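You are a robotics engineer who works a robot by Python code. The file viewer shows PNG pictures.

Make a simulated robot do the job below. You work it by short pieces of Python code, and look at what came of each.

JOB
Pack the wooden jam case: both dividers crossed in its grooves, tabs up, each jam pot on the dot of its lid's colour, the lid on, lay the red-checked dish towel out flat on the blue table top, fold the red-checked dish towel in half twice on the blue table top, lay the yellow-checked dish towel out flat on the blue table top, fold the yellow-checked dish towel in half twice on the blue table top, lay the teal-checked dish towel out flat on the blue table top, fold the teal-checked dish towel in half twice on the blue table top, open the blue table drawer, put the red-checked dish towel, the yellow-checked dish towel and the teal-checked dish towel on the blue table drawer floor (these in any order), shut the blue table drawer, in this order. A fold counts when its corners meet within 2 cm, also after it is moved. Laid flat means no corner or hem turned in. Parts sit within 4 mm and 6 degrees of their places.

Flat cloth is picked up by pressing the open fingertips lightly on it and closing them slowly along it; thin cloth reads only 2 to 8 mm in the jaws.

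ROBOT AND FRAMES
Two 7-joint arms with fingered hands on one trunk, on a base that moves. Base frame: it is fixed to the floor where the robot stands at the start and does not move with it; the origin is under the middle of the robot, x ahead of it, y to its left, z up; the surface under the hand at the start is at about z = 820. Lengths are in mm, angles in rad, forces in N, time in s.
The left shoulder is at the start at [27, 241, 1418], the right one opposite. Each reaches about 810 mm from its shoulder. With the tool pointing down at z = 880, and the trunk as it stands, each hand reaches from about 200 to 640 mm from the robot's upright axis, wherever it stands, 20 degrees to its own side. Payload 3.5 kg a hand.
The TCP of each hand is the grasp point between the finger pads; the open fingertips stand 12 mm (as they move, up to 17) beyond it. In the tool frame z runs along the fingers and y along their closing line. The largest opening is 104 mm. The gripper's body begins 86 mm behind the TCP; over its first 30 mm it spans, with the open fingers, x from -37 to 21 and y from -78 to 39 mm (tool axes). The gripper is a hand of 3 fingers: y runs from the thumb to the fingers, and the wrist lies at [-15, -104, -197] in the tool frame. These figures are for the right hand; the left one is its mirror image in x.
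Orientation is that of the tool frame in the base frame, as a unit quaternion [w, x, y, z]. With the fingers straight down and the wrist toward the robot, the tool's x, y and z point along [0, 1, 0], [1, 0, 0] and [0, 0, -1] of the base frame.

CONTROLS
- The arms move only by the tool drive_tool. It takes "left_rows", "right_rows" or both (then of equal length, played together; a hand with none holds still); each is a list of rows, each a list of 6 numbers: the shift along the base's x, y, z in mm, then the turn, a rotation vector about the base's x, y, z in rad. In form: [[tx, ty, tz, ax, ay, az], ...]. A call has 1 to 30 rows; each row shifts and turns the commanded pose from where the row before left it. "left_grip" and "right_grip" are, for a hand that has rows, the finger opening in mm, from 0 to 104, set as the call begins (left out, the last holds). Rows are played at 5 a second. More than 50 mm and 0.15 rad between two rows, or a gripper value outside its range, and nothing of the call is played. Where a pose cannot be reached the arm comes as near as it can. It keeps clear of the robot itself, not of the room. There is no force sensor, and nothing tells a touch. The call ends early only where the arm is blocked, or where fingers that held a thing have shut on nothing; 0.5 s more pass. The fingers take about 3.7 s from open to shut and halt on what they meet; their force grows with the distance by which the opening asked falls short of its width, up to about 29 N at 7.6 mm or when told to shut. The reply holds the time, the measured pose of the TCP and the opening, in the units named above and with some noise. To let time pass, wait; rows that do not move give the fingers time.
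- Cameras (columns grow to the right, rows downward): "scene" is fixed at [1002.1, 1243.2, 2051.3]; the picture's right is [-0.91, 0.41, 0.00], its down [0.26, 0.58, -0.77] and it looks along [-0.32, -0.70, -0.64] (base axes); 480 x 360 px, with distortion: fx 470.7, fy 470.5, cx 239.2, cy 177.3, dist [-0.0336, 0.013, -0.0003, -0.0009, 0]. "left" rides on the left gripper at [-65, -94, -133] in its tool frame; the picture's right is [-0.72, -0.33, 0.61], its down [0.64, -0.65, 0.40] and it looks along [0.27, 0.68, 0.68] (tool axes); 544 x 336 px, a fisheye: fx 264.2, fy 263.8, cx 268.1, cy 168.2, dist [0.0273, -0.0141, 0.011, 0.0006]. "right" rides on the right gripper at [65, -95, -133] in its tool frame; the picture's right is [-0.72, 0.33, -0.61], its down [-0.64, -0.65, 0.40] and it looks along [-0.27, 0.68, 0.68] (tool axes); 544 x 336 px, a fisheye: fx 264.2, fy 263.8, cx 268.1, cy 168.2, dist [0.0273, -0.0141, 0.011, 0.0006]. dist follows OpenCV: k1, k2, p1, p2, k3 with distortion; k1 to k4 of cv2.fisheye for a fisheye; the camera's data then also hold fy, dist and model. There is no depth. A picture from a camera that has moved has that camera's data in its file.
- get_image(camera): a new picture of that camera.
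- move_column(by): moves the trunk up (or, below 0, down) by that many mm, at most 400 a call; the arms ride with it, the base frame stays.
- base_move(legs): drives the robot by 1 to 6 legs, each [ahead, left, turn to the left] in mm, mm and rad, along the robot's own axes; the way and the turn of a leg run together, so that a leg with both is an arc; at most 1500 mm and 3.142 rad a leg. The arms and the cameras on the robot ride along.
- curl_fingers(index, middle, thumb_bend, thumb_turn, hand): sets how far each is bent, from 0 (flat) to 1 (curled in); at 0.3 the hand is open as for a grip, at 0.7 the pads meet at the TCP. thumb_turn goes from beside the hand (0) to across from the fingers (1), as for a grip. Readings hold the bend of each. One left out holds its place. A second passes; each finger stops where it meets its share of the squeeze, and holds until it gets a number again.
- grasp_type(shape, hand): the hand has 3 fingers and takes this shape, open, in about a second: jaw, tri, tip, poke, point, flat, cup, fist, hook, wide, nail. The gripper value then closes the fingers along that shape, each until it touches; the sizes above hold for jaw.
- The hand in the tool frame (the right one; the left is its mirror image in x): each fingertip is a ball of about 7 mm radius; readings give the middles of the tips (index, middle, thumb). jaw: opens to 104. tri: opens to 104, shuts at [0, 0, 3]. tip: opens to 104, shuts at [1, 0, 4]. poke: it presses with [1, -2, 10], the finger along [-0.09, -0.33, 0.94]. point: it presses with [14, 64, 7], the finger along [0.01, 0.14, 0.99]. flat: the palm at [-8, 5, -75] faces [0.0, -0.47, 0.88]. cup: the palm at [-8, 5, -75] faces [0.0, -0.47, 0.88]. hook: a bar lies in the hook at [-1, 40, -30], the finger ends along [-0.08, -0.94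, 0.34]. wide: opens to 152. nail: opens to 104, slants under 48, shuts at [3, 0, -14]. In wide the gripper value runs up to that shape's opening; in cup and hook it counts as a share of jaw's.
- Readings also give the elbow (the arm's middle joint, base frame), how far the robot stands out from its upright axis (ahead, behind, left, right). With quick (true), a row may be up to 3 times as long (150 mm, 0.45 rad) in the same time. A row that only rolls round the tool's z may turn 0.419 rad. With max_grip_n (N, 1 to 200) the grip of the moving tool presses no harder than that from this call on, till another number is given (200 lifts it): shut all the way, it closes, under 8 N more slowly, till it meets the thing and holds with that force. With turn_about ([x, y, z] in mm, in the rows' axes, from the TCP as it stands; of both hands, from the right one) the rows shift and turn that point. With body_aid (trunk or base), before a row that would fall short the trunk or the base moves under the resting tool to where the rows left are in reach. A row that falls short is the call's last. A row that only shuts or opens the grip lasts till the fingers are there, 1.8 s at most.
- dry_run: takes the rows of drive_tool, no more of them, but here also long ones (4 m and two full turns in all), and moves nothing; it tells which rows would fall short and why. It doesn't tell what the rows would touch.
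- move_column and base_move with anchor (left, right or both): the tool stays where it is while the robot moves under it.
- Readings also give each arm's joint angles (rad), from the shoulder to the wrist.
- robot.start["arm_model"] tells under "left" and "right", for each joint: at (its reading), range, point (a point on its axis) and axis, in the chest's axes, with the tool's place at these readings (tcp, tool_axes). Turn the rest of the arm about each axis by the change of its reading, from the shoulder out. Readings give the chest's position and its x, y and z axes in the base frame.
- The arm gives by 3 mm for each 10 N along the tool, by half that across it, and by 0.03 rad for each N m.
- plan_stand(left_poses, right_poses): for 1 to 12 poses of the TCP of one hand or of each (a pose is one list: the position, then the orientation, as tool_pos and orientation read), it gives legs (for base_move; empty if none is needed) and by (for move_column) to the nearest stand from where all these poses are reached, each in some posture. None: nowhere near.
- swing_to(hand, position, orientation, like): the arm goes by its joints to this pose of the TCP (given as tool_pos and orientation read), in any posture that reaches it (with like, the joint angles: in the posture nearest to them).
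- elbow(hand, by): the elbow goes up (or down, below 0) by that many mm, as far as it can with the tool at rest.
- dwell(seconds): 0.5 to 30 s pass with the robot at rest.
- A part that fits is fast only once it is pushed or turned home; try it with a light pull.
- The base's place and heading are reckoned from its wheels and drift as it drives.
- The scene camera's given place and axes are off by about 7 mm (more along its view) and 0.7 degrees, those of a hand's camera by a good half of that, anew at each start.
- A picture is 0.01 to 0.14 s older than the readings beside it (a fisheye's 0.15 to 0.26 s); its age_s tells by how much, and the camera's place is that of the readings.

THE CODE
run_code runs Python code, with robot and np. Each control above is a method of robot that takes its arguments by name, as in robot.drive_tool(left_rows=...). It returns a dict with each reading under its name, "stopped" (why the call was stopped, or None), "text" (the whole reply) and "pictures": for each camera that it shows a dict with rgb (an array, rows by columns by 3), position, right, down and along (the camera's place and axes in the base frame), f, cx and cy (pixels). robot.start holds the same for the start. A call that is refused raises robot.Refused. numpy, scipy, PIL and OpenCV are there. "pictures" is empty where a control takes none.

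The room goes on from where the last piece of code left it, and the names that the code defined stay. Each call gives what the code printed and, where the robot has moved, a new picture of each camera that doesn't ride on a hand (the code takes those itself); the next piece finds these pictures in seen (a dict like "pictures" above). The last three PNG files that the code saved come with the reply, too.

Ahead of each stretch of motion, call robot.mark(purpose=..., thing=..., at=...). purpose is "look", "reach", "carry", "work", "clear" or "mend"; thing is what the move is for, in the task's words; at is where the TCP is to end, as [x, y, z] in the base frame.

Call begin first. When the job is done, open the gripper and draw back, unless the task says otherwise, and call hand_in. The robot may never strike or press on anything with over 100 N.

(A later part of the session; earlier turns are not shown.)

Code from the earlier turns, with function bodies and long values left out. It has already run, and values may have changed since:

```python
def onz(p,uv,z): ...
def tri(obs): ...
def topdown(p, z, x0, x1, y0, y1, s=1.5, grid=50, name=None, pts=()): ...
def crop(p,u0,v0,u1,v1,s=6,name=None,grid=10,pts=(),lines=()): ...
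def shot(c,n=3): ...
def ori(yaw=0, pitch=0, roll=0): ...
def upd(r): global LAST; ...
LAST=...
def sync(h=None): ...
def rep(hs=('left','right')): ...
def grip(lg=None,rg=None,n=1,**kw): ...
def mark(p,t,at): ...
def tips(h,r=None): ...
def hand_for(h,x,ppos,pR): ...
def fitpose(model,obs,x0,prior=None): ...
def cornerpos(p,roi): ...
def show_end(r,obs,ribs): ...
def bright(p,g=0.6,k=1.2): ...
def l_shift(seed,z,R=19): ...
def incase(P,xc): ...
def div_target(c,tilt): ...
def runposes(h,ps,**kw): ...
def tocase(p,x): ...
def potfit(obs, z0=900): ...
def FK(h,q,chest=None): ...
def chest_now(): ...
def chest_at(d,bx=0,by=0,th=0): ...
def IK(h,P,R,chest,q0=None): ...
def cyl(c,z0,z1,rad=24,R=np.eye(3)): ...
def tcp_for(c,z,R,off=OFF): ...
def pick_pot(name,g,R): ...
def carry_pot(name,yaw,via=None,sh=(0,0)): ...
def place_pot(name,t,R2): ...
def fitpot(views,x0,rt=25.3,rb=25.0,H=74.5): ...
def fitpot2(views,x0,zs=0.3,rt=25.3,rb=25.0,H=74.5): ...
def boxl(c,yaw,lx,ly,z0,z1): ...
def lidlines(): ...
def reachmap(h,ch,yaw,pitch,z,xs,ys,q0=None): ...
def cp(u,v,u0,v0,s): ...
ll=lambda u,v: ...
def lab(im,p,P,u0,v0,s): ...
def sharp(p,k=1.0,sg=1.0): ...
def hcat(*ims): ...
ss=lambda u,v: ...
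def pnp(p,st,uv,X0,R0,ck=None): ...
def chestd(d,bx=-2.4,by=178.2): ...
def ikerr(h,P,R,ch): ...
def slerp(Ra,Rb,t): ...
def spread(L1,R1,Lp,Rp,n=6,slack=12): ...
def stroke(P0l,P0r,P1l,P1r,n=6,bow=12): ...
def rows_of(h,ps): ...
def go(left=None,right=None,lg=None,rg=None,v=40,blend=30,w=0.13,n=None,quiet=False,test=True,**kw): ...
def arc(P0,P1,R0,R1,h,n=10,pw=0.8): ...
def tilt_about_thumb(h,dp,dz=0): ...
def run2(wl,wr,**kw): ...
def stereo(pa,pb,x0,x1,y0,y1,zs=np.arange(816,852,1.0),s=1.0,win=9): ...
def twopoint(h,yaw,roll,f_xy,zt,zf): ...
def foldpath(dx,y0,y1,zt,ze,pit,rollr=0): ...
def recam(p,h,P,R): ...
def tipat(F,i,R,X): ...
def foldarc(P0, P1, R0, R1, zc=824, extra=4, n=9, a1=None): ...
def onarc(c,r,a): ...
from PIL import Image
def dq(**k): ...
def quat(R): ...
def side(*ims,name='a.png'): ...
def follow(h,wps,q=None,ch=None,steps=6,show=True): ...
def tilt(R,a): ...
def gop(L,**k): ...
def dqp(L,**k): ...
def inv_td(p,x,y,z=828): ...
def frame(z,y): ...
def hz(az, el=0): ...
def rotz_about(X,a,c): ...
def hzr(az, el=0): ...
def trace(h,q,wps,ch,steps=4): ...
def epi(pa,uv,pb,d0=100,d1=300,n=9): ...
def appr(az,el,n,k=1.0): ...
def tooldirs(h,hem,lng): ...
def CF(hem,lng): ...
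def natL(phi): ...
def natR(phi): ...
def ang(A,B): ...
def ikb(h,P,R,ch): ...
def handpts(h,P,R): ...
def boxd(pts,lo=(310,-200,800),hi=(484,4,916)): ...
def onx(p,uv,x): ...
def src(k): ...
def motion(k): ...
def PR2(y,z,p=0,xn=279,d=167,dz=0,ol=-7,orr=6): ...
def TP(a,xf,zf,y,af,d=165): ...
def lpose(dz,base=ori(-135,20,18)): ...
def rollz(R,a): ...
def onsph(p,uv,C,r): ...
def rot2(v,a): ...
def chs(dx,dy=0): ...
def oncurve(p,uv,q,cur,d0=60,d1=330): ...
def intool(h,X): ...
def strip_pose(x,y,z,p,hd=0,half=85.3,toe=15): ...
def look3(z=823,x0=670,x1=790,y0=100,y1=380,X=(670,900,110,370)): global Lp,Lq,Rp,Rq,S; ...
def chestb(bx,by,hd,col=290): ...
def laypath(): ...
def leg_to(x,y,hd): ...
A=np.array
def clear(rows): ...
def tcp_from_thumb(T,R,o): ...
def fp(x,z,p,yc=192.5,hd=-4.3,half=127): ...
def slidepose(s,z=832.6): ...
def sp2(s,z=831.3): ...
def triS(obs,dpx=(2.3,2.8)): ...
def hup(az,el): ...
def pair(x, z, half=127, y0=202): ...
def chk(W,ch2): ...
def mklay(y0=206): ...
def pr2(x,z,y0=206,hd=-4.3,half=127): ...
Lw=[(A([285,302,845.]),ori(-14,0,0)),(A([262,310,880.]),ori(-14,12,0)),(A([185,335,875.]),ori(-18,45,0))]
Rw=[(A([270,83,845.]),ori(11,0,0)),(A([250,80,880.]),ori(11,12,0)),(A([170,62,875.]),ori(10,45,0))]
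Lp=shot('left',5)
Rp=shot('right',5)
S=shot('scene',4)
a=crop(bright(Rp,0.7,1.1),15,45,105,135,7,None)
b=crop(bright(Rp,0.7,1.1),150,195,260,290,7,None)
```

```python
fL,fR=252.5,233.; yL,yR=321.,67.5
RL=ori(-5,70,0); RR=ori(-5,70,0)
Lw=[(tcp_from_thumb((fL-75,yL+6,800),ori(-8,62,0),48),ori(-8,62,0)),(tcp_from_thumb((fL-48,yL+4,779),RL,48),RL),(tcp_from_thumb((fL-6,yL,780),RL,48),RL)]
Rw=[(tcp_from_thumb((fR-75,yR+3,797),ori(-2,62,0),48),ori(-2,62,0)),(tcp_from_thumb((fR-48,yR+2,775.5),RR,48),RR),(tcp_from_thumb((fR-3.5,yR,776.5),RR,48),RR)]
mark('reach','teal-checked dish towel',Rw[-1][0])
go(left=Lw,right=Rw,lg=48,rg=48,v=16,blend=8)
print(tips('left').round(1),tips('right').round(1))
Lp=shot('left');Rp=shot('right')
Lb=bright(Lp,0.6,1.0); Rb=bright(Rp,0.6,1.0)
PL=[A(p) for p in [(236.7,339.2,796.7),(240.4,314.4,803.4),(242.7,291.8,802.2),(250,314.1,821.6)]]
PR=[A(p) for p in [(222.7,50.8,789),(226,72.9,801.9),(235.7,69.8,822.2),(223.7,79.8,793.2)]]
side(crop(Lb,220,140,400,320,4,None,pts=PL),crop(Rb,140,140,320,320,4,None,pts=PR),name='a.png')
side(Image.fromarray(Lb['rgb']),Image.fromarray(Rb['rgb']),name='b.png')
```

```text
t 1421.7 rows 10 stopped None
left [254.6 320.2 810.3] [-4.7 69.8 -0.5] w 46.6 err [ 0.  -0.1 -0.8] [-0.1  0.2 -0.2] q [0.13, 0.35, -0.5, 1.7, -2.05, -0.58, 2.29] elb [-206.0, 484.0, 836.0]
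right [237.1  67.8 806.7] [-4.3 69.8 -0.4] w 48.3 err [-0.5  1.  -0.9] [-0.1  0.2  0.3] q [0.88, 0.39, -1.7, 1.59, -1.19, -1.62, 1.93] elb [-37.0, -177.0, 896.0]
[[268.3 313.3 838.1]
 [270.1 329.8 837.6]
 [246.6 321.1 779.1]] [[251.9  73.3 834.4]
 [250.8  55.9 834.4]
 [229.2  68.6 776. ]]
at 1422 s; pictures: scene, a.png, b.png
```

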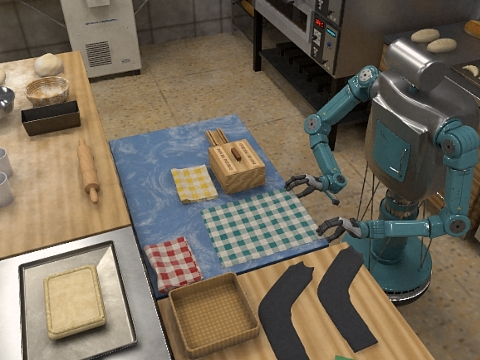

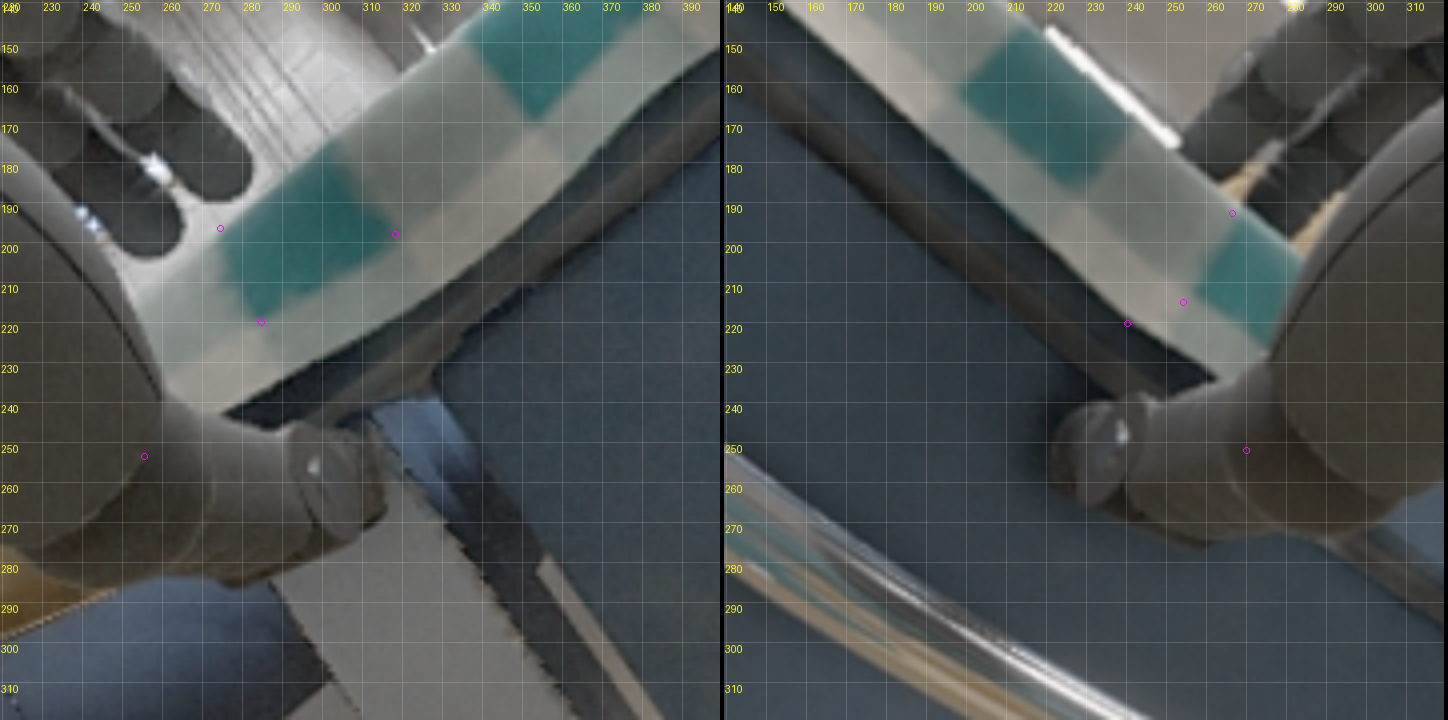

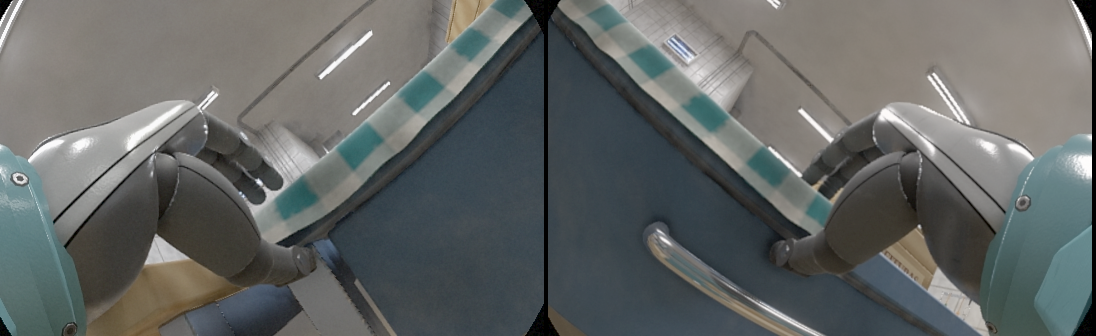

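```python
Lw=[(tcp_from_thumb(T,RL,48),RL) for T in ((245,yL,786),(242.3,yL,793),(242,yL,816))]
Rw=[(tcp_from_thumb(T,RR,48),RR) for T in ((227.6,yR-0.5,785),(224.2,yR-0.8,792),(223.5,yR-0.8,816))]
mark('reach','teal-checked dish towel',Rw[-1][0])
go(left=Lw,right=Rw,v=6,blend=2)
print(tips('left').round(1),tips('right').round(1))
Lp=shot('left');Rp=shot('right');S=shot('scene',8)
Lb=bright(Lp,0.6,1.0); Rb=bright(Rp,0.6,1.0)
side(crop(Lb,220,140,400,320,4,None),crop(Rb,140,140,320,320,4,None),name='a.png')
side(topdown(S,825,170,300,280,400,5,pts=tips('left')[2:]),topdown(S,825,150,280,0,120,5,pts=tips('right')[2:]),name='b.png')
```

```text
t 1423.9 rows 9 stopped None
left [250.3 320.4 846.7] [-4.9 69.8 -0.3] w 46.8 err [ 0.2  0.1 -0.4] [-0.1  0.2 -0.2] q [0.08, 0.32, -0.41, 1.85, -1.95, -0.45, 2.12] elb [-220.0, 476.0, 833.0]
right [231.   66.6 846.5] [-4.3 69.8 -0.4] w 47.7 err [-0.6  0.6 -0.6] [-0.1  0.2  0.3] q [0.92, 0.44, -1.68, 1.77, -1.16, -1.65, 1.81] elb [-30.0, -192.0, 908.0]
[[264.  313.5 874.5]
 [265.8 330.  874. ]
 [242.3 321.4 815.5]] [[245.8  72.1 874.2]
 [244.7  54.7 874.2]
 [223.1  67.4 815.8]]
at 1424 s; pictures: scene, a.png, b.png
```

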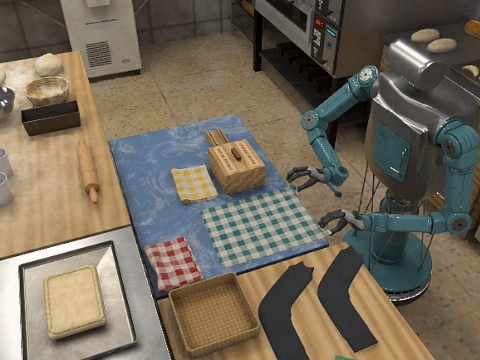

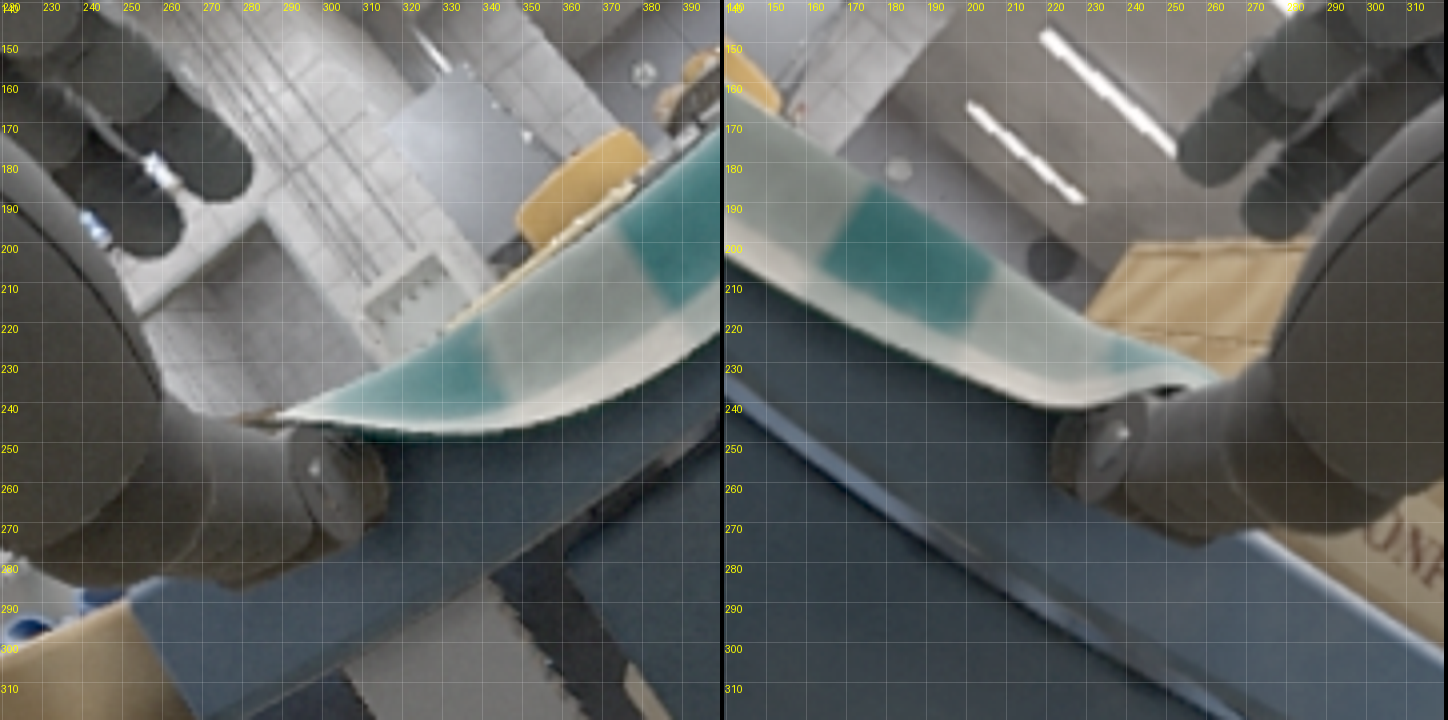

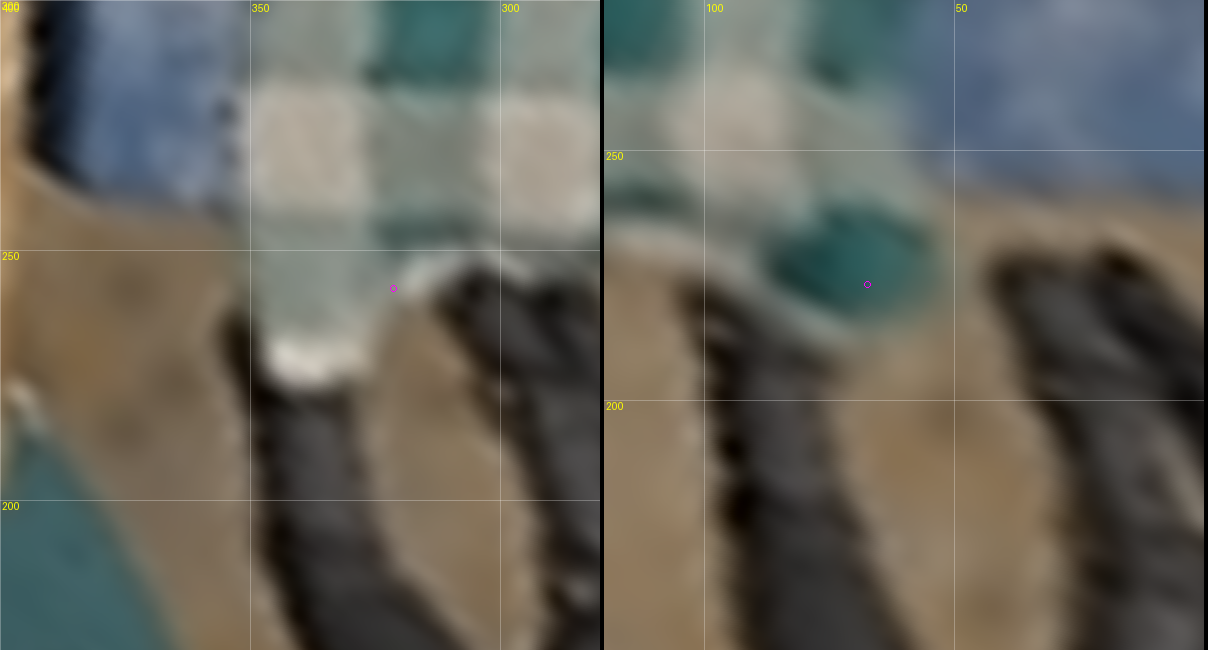

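```python
mark('reach','teal-checked dish towel',[224,67,829])
go(left=[(A([243.,319,829.]),RL)],right=[(A([224,67,829.]),RR)],lg=0,rg=0,n=8,max_grip_n=19)
grip(lg=0,rg=0,n=1)
print(tips('left').round(1),tips('right').round(1))
Lp=shot('left');Rp=shot('right');S=shot('scene',8)
Lb=bright(Lp,0.6,1.0); Rb=bright(Rp,0.6,1.0)
side(crop(Lb,220,140,400,320,4,None),crop(Rb,140,140,320,320,4,None),name='a.png')
topdown(S,820,180,730,-40,400,1.8,name='c.png')
```

```text
t 1426.0 rows 8 stopped None
left [243.  319.  828.9] [-4.9 69.9 -0.3] w 0.0 err [ 0.   0.  -0.1] [-0.1  0.1 -0.2] q [0.08, 0.35, -0.46, 1.8, -2.0, -0.53, 2.2] elb [-221.0, 484.0, 836.0]
right [222.9  67.9 828.2] [-4.3 69.8 -0.4] w 0.2 err [-1.1  0.9 -0.8] [-0.1  0.2  0.3] q [0.88, 0.42, -1.7, 1.72, -1.19, -1.66, 1.85] elb [-38.0, -186.9, 900.0]
t 1426.8 stopped None [('left', 0.0, [242.5, 319.2, 829.2]), ('right', 0.0, [222.7, 68.0, 828.1])]
[[247.  312.4 828.1]
 [246.6 329.8 826.3]
 [242.3 320.4 820.3]] [[227.9  74.1 830.6]
 [225.5  56.7 826.4]
 [223.4  69.5 820.3]]
at 1427 s; pictures: scene, a.png, c.png
```

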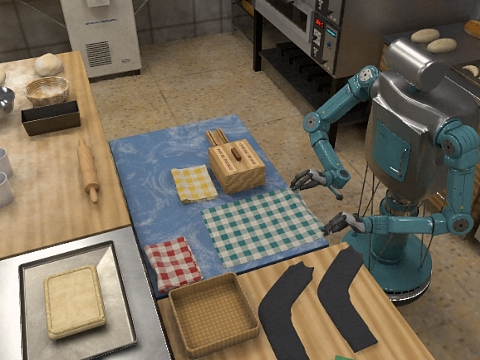

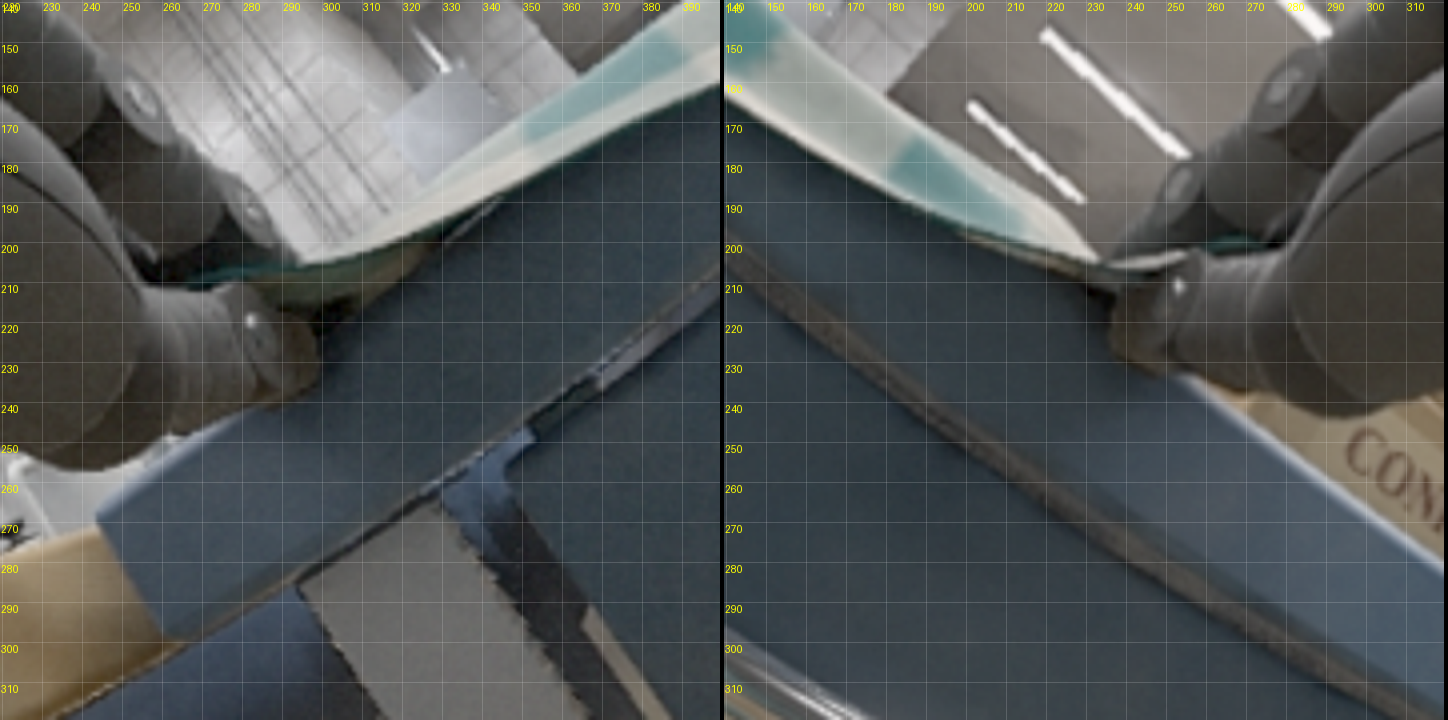

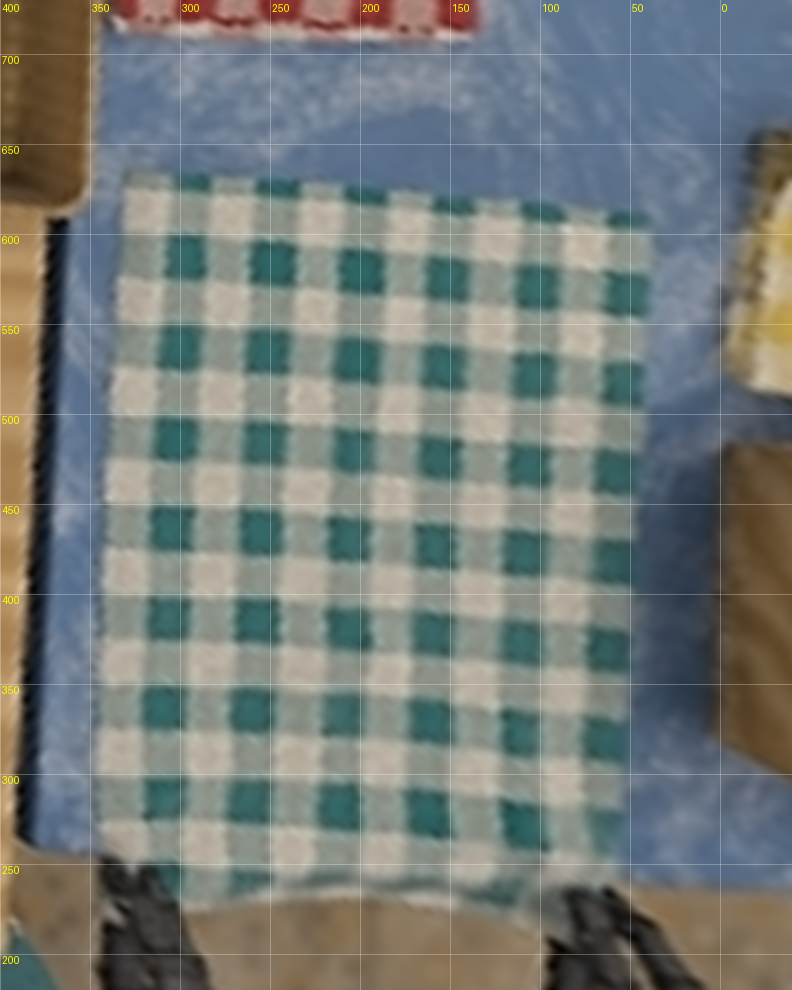

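```python
W1=[fp(237,846,62,193),fp(253,874,32,192),fp(268,888,-3,191.2)]
print(dq(left=[a for a,b in W1],right=[b for a,b in W1],v=14))
mark('work','teal-checked dish towel',[585,42,842])
gop(W1,v=14,blend=10,w=0.11)
r=upd(robot.elbow(hand='right',by=130)); sync(); rep()
Lp=shot('left');Rp=shot('right');S=shot('scene',4)
side(Image.fromarray(Lp['rgb']),Image.fromarray(Rp['rgb']),name='b.png')
topdown(S,820,180,730,-40,400,1.8,name='c.png')
```

```text
every row is in reach
t 1430.7 rows 13 stopped None
left [277.2 317.2 888.3] [-4.1 -3.1 -0.1] w 0.0 err [-0.3 -0.6  0.3] [-0.1  0.1  0.2] q [1.03, 0.45, -0.65, 1.81, 0.54, -1.69, 0.64] elb [9.0, 508.0, 954.0]
right [257.9  65.7 887.5] [-4.4 -3.1  0. ] w 0.0 err [-0.6  1.1 -0.5] [ 0.1  0.1 -0.1] q [1.24, 0.37, -1.02, 1.79, 0.56, -1.74, 1.1] elb [43.0, -176.0, 992.0]
left [277.4 317.1 888.1] [-4.1 -3.1  0.1] w 0.0 err [0. 0. 0.] [0. 0. 0.] q [1.03, 0.45, -0.65, 1.82, 0.54, -1.69, 0.64] elb [9.0, 508.0, 953.0]
right [257.8  66.  887.4] [-4.5 -3.   0.1] w 0.0 err [0. 0. 0.] [0. 0. 0.] q [1.78, 0.48, -1.69, 1.8, 0.96, -1.38, 1.49] elb [66.0, -203.0, 1123.0]
at 1433 s; pictures: scene, b.png, c.png
```

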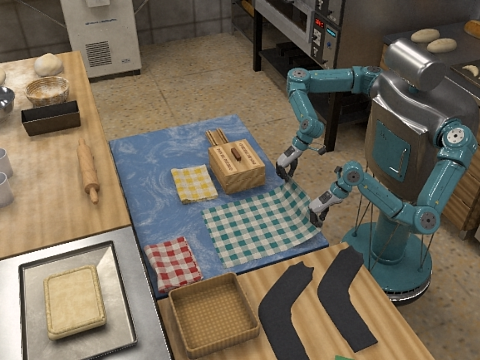

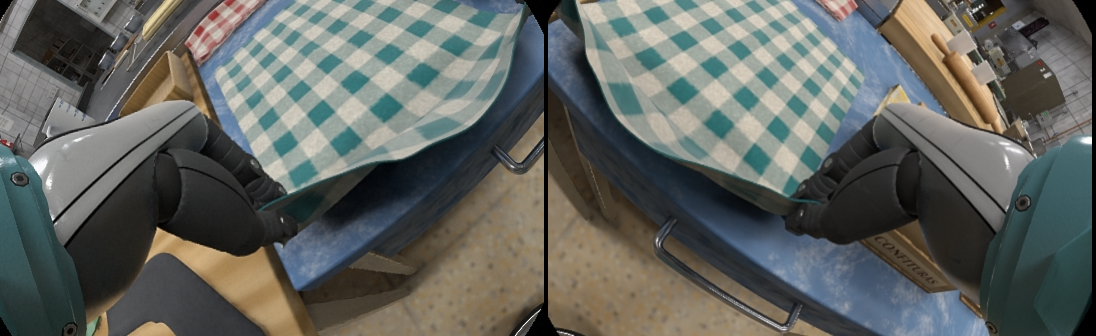

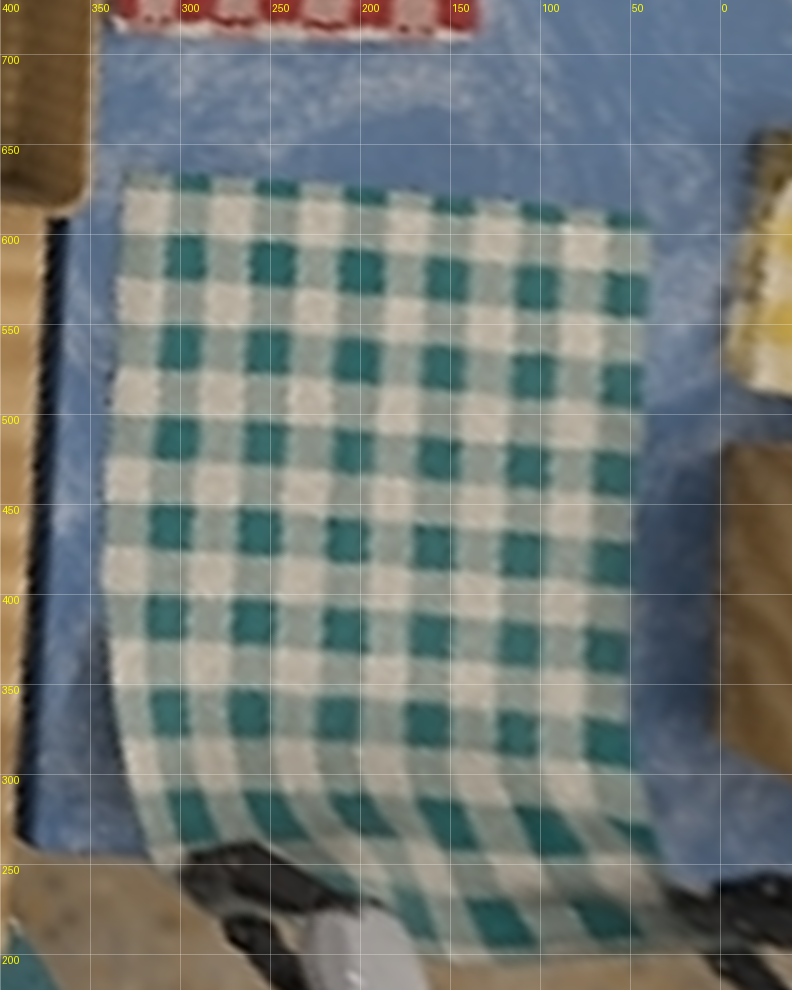

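```python
P_=fp(274,894,-6,191,half=129)
print([round(boxd(handpts('right',P_[1][0]+A([272,-17,0])*s,P_[1][1]))) for s in np.linspace(0,1,8)])
gop([P_],v=8,quiet=True)
r=upd(robot.base_move(legs=[[268,-16,0]])); print(r['stopped'],r['robot x, y, heading']); sync(); rep()
Lp=shot('left');Rp=shot('right');S=shot('scene',4)
side(Image.fromarray(Lp['rgb']),Image.fromarray(Rp['rgb']),name='b.png')
side(topdown(Lp,821,380,680,0,360,2),topdown(Rp,821,380,680,0,360,2),name='a.png')
topdown(S,820,330,730,-40,400,1.8,name='c.png')
```

```text
[33, 31, 29, 27, 25, 28, 28, 34]
None [-32.2, 133.2, -0.012]
left [555.4 297.6 893.2] [-4.6 -6.2 -0.2] w 0.0 err [0. 0. 0.] [0. 0. 0.] q [1.08, 0.43, -0.64, 1.74, 0.58, -1.72, 0.61] elb [291.0, 481.0, 963.0]
right [534.7  40.3 893.8] [-4.6 -6.2 -0.1] w 0.0 err [0. 0. 0.] [0. 0. 0.] q [1.79, 0.47, -1.66, 1.72, 1.04, -1.37, 1.4] elb [335.0, -221.0, 1126.0]
at 1436 s; pictures: scene, b.png, a.png, c.png
```

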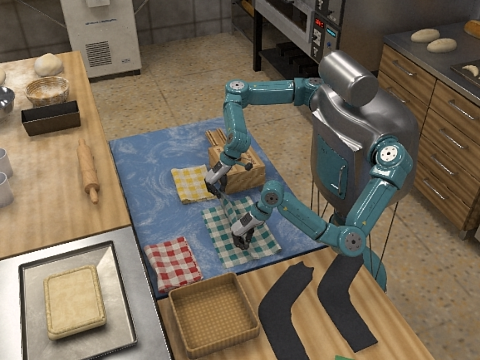

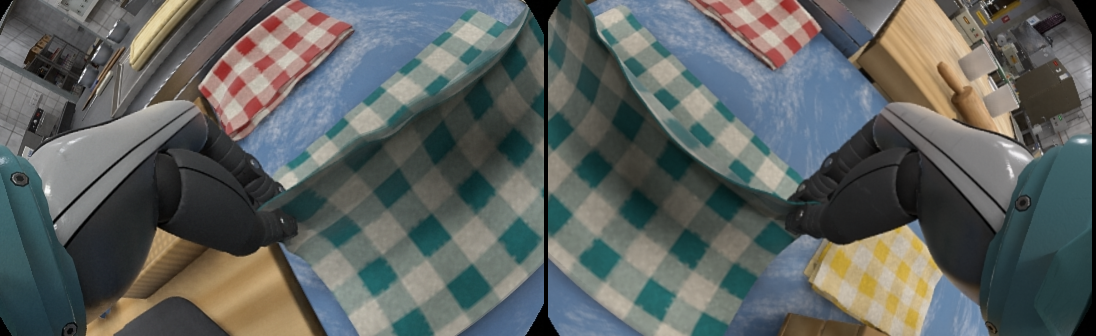

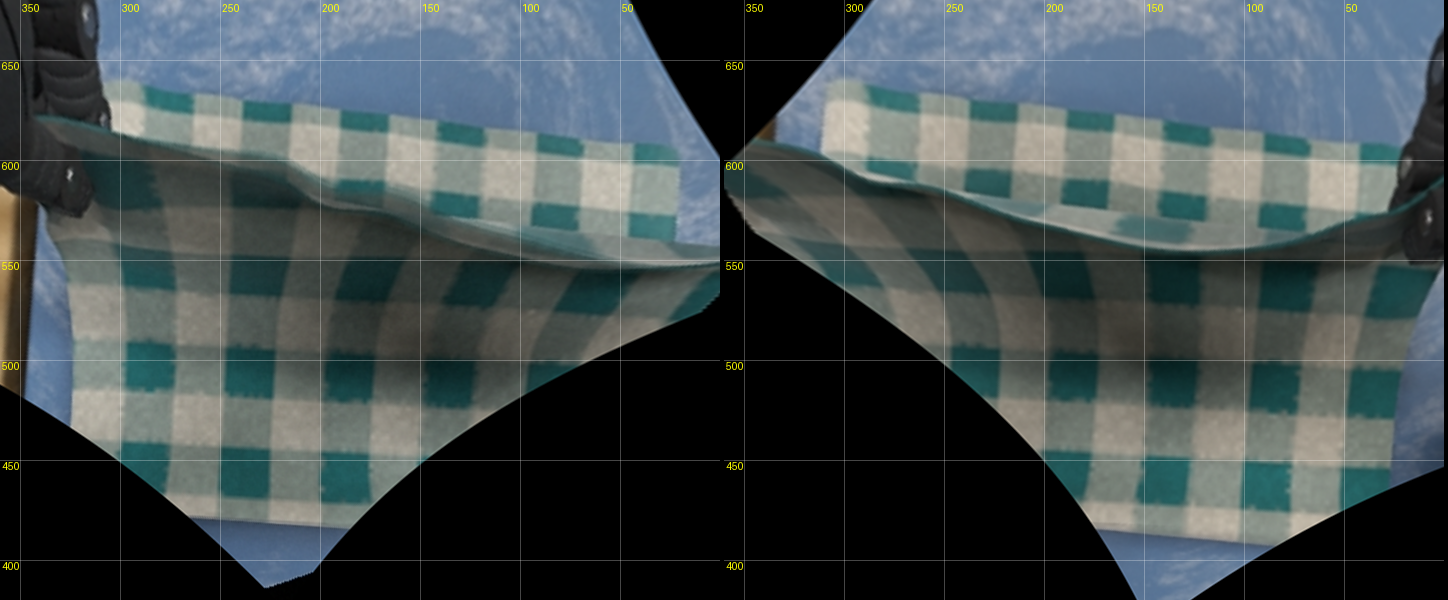

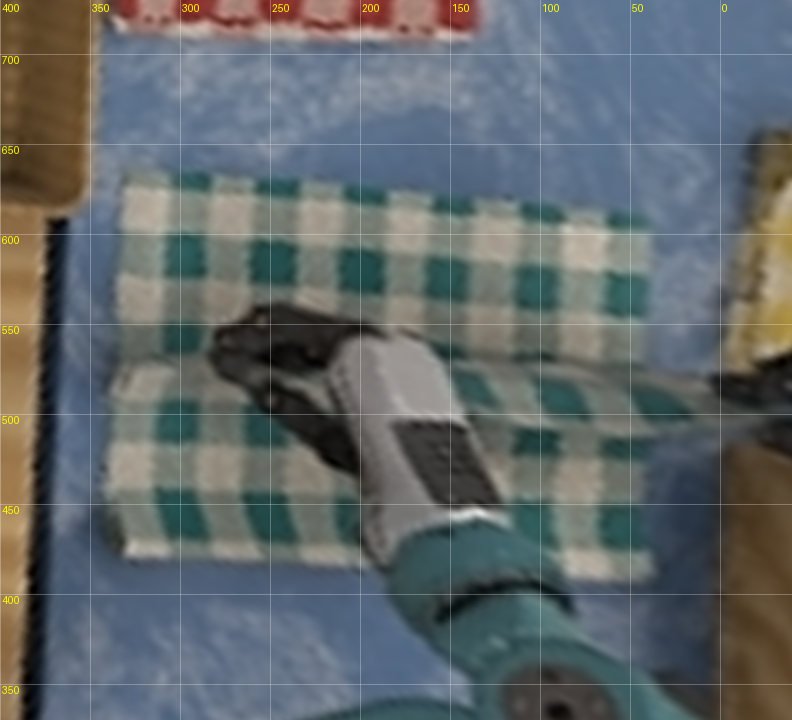

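```python
RF=ori(-6,-24,0)
Lw=[(A([589,295,866.]),ori(-5.5,-15,0)),(A([609.5,293,842.]),RF)]
Rw=[(A([563,40,866.]),ori(-5.5,-15,0)),(A([582.5,39,842.]),RF)]
print(dq(left=Lw,right=Rw,v=12)); follow('left',Lw); follow('right',Rw)
mark('work','teal-checked dish towel',Rw[-1][0])
go(left=Lw,right=Rw,v=11,blend=10)
Lp=shot('left');Rp=shot('right');S=shot('scene',4)
side(Image.fromarray(Lp['rgb']),Image.fromarray(Rp['rgb']),name='b.png')
side(topdown(Lp,823,480,680,0,360,2),topdown(Rp,823,480,680,0,360,2),name='a.png')
topdown(S,822,330,730,-40,400,1.8,name='c.png')
```

```text
every row is in reach
   [589. 295. 866.] [ 1.19  0.32 -0.68  1.36  0.63 -1.67  0.47] 0.0 [317. 449. 983.]
   [609.5 293.  842. ] [ 1.32  0.19 -0.71  0.93  0.66 -1.61  0.32] 0.0 [ 339.  409. 1014.]
   [563.  40. 866.] [ 1.73  0.37 -1.64  1.41  1.19 -1.32  1.19] 0.0 [ 345. -193. 1110.]
   [582.5  39.  842. ] [ 1.67  0.24 -1.61  1.04  1.34 -1.33  0.94] 0.0 [ 353. -154. 1094.]
t 1439.1 rows 9 stopped None
left [608.1 292.4 842.1] [ -6.2 -23.6  -0.1] w 0.0 err [-1.4 -0.6  0.1] [-0.1 -0.4 -0.2] q [1.31, 0.2, -0.7, 0.96, 0.66, -1.62, 0.33] elb [338.0, 411.0, 1011.1]
right [582.1  38.8 842.2] [ -6.  -23.5  -0.1] w 0.0 err [-0.4 -0.2  0.2] [-0.1 -0.5  0.1] q [1.67, 0.24, -1.6, 1.06, 1.32, -1.34, 0.94] elb [352.0, -155.0, 1093.0]
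at 1439 s; pictures: scene, b.png, a.png, c.png
```

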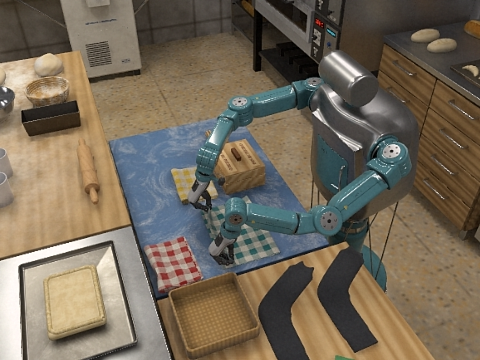

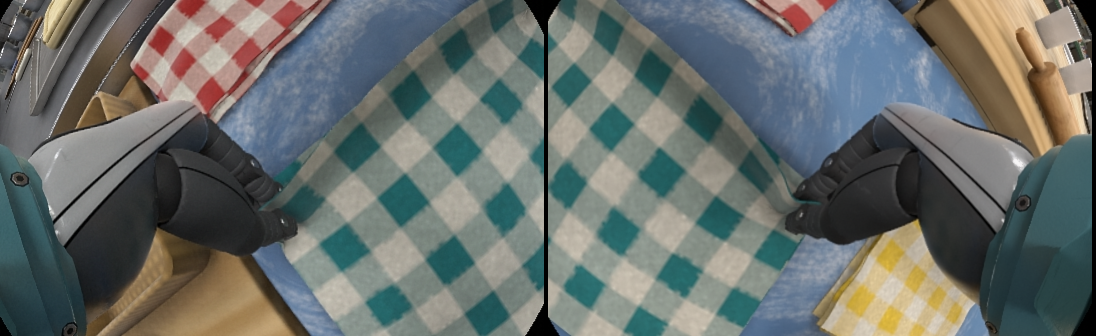

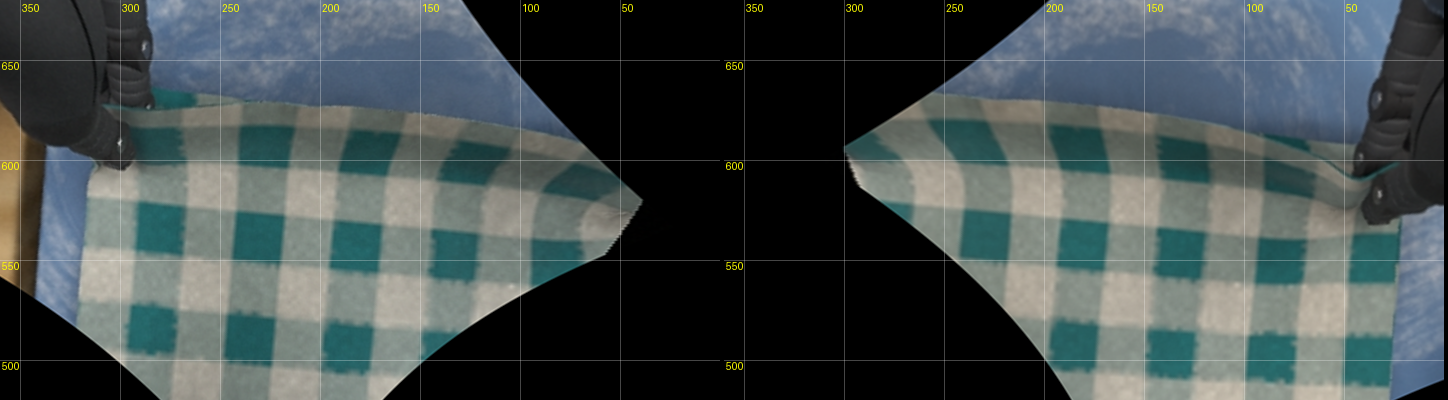

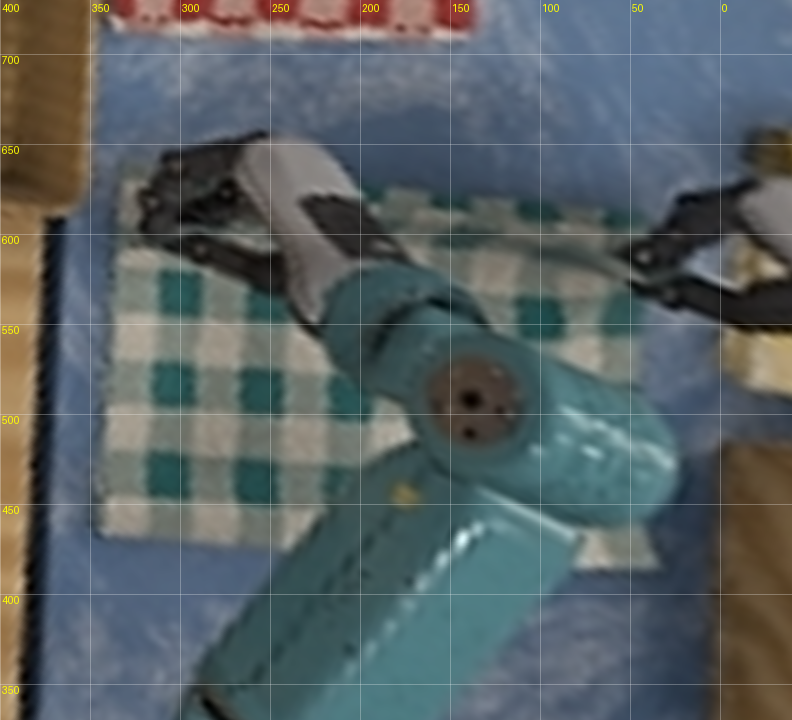

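```python
mark('clear','teal-checked dish towel',[600,45,905])
PLc=A([610.5,293,845.]); PRc=A([580,39,845.])
go(left=[(PLc,RF)],right=[(PRc,RF)],n=5,lg=20,rg=20,quiet=True)
Lw=[(PLc-24*RF[:,2]+[2,0,0],RF),(A([616,290,905.]),ori(-15,-10,0))]
Rw=[(PRc-24*RF[:,2]+[2,0,0],RF),(A([598,47,905.]),ori(-2,-10,0))]
print(dq(left=Lw,right=Rw,v=14))
go(left=Lw,right=Rw,v=14,blend=8)
Lp=shot('left');Rp=shot('right');S=shot('scene',4)
side(Image.fromarray(Lp['rgb']),Image.fromarray(Rp['rgb']),name='b.png')
side(topdown(Lp,824,400,680,0,360,2),topdown(Rp,824,400,680,0,360,2),name='a.png')
topdown(S,822,330,730,-40,400,1.8,name='c.png')
```

```text
every row is in reach
t 1443.0 rows 7 stopped None
left [615.2 289.9 904.7] [-15.1 -10.3   0.2] w 20.4 err [-0.8 -0.1 -0.3] [ 0.3  0.2 -0.1] q [1.28, 0.3, -0.66, 1.3, 0.68, -1.61, 0.28] elb [328.0, 443.9, 1005.0]
right [597.2  46.8 905.3] [ -2.1 -10.   -0.1] w 20.8 err [-0.8 -0.2  0.3] [-0.1 -0.  -0.1] q [1.79, 0.33, -1.62, 1.31, 1.18, -1.29, 1.08] elb [349.0, -180.0, 1128.0]
at 1443 s; pictures: scene, b.png, a.png, c.png
```

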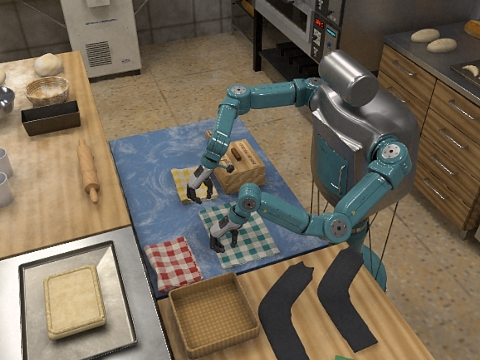

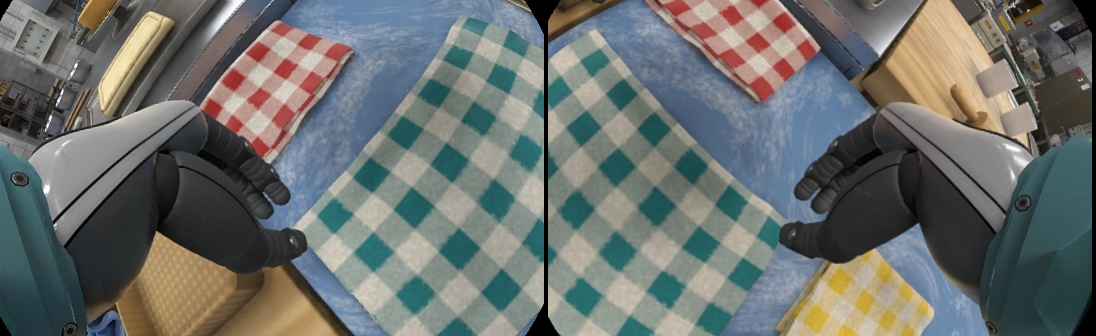

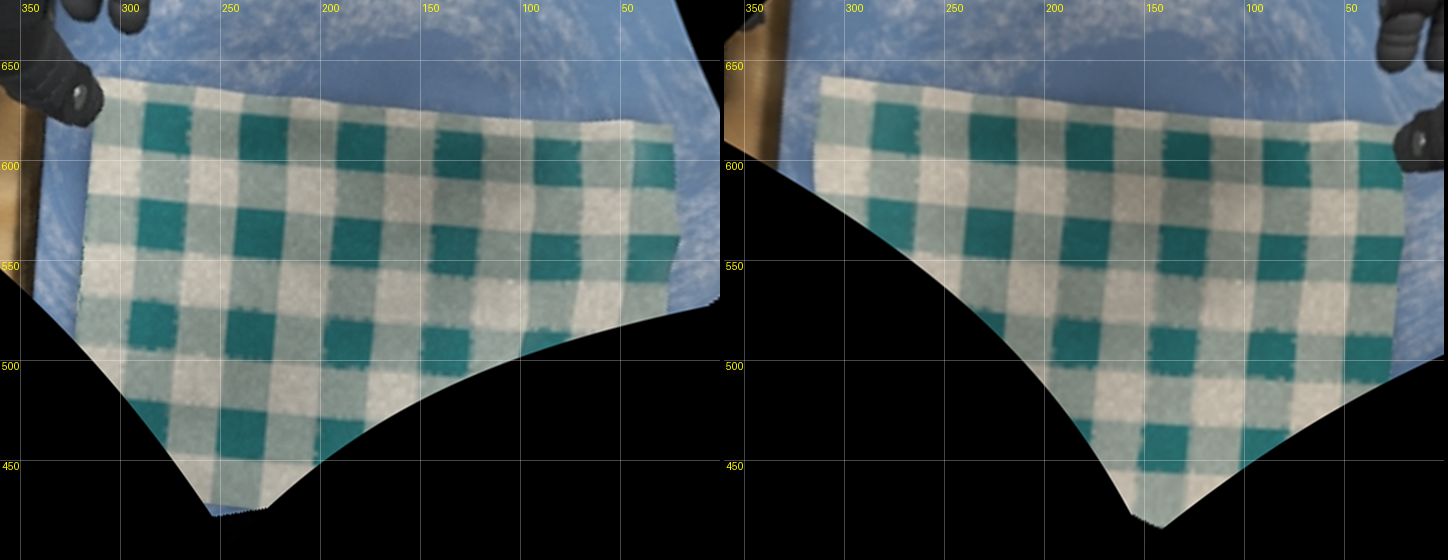

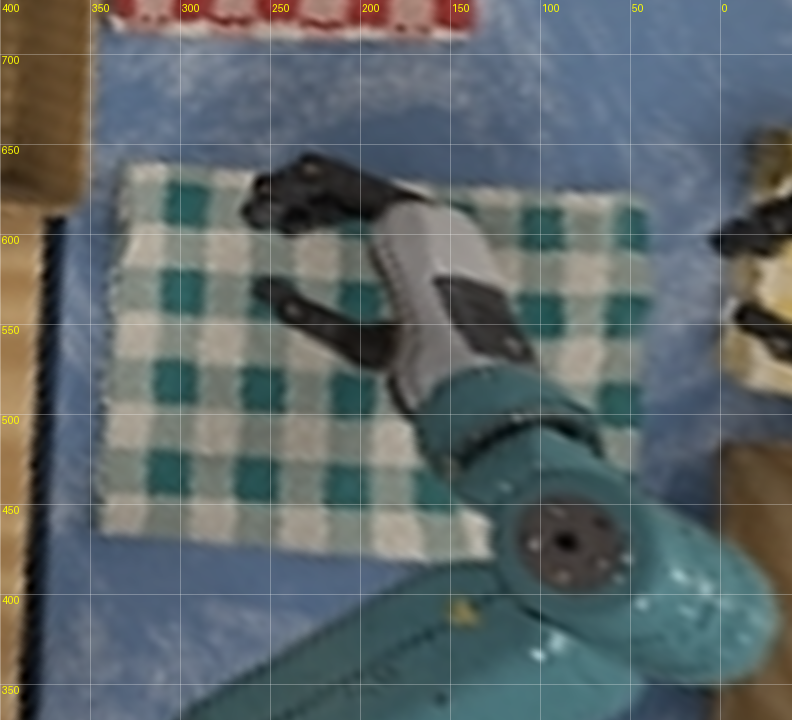

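```python
mark('reach','teal-checked dish towel',[585,85,833])
r=upd(robot.base_move(legs=[[-100,0,0]])); print(r['stopped'],r['robot x, y, heading']); sync(); rep()
Lp=shot('left');Rp=shot('right')
side(topdown(Lp,824,300,680,-40,380,1.8),topdown(Rp,824,300,680,-40,380,1.8),name='a.png')
C0=A([526.,175.]); C1=A([360.,182.]); TH=90.8; H0=-5.0
aL=A([-65.,85.]); aR=A([65.,-85.])
SL=[slidepose(s,831.3) for s in np.linspace(0,1,13)]
pre=[slidepose(0,872),slidepose(0,842)]
print(dq(left=[a for a,b in pre+SL],right=[b for a,b in pre+SL],v=45))
print([round(np.linalg.norm(handpts('left',*l)[:,None]-handpts('right',*r)[None],axis=2).min()) for l,r in SL],[round(boxd(handpts('right',*r))) for l,r in SL])
follow('left',[a for a,b in pre+SL[3::3]]); follow('right',[b for a,b in pre+SL[3::3]])
```

```text
None [-136.3, 132.3, -0.01]
left [514.9 290.6 904.7] [-15.1  -9.8   0.1] w 20.4 err [0. 0. 0.] [0. 0. 0.] q [1.27, 0.31, -0.65, 1.31, 0.68, -1.6, 0.28] elb [227.0, 446.0, 1004.1]
right [497.2  47.9 905.4] [ -2.2 -10.1  -0.1] w 20.8 err [0. 0. 0.] [0. 0. 0.] q [1.79, 0.32, -1.62, 1.31, 1.19, -1.29, 1.08] elb [249.0, -179.0, 1128.0]
every row is in reach
[52, 52, 52, 52, 52, 52, 52, 52, 52, 52, 52, 52, 52] [46, 49, 53, 59, 67, 75, 85, 95, 102, 110, 118, 120, 122]
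   [468.66 265.34 872.  ] [ 1.35  0.23 -0.62  0.83  1.33 -1.75 -1.4 ] 0.0 [ 241.  423. 1024.]
   [468.66 265.34 842.  ] [ 1.32  0.22 -0.63  0.79  1.31 -1.7  -1.46] 0.0 [ 238.  420. 1014.]
   [396.73 242.21 831.3 ] [ 0.93  0.39 -0.54  1.58  1.19 -1.56 -0.76] 0.0 [168. 473. 929.]
   [338.41 207.1  831.3 ] [ 0.72  0.38 -0.56  2.01  0.84 -1.54 -0.17] 0.0 [122. 471. 888.]
   [296.29 164.98 831.3 ] [ 0.61  0.23 -0.7   2.22  0.36 -1.7   0.3 ] 0.0 [ 97. 425. 859.]
   [270.47 123.4  831.3 ] [ 0.57  0.03 -0.9   2.2  -0.11 -1.9   0.65] 0.0 [ 84. 358. 848.]
   [583.34  84.66 872.  ] [ 1.7   0.07 -1.64  0.82  1.09 -0.99  0.86] 0.0 [ 256. -102. 1099.]
   [583.34  84.66 842.  ] [ 1.64  0.05 -1.66  0.77  1.07 -0.94  0.86] 0.0 [ 255.  -96. 1084.]
   [572.27 119.78 831.3 ] [ 1.59  0.03 -1.57  0.71  1.27 -0.81  0.32] 0.0 [ 252.  -89. 1071.]
   [547.59 161.9  831.3 ] [ 1.55 -0.06 -1.43  0.57  1.51 -0.85 -0.3 ] 0.0 [ 248.  -64. 1063.]
   [506.71 204.   831.3 ] [ 1.54 -0.18 -1.31  0.42  1.66 -1.   -0.82] 0.0 [ 241.  -28. 1064.]
   [449.53 240.6  831.3 ] [ 1.52 -0.26 -1.28  0.41  1.73 -1.17 -1.14] 0.0 [ 234.   -6. 1063.]
at 1445 s; pictures: scene, a.png
```

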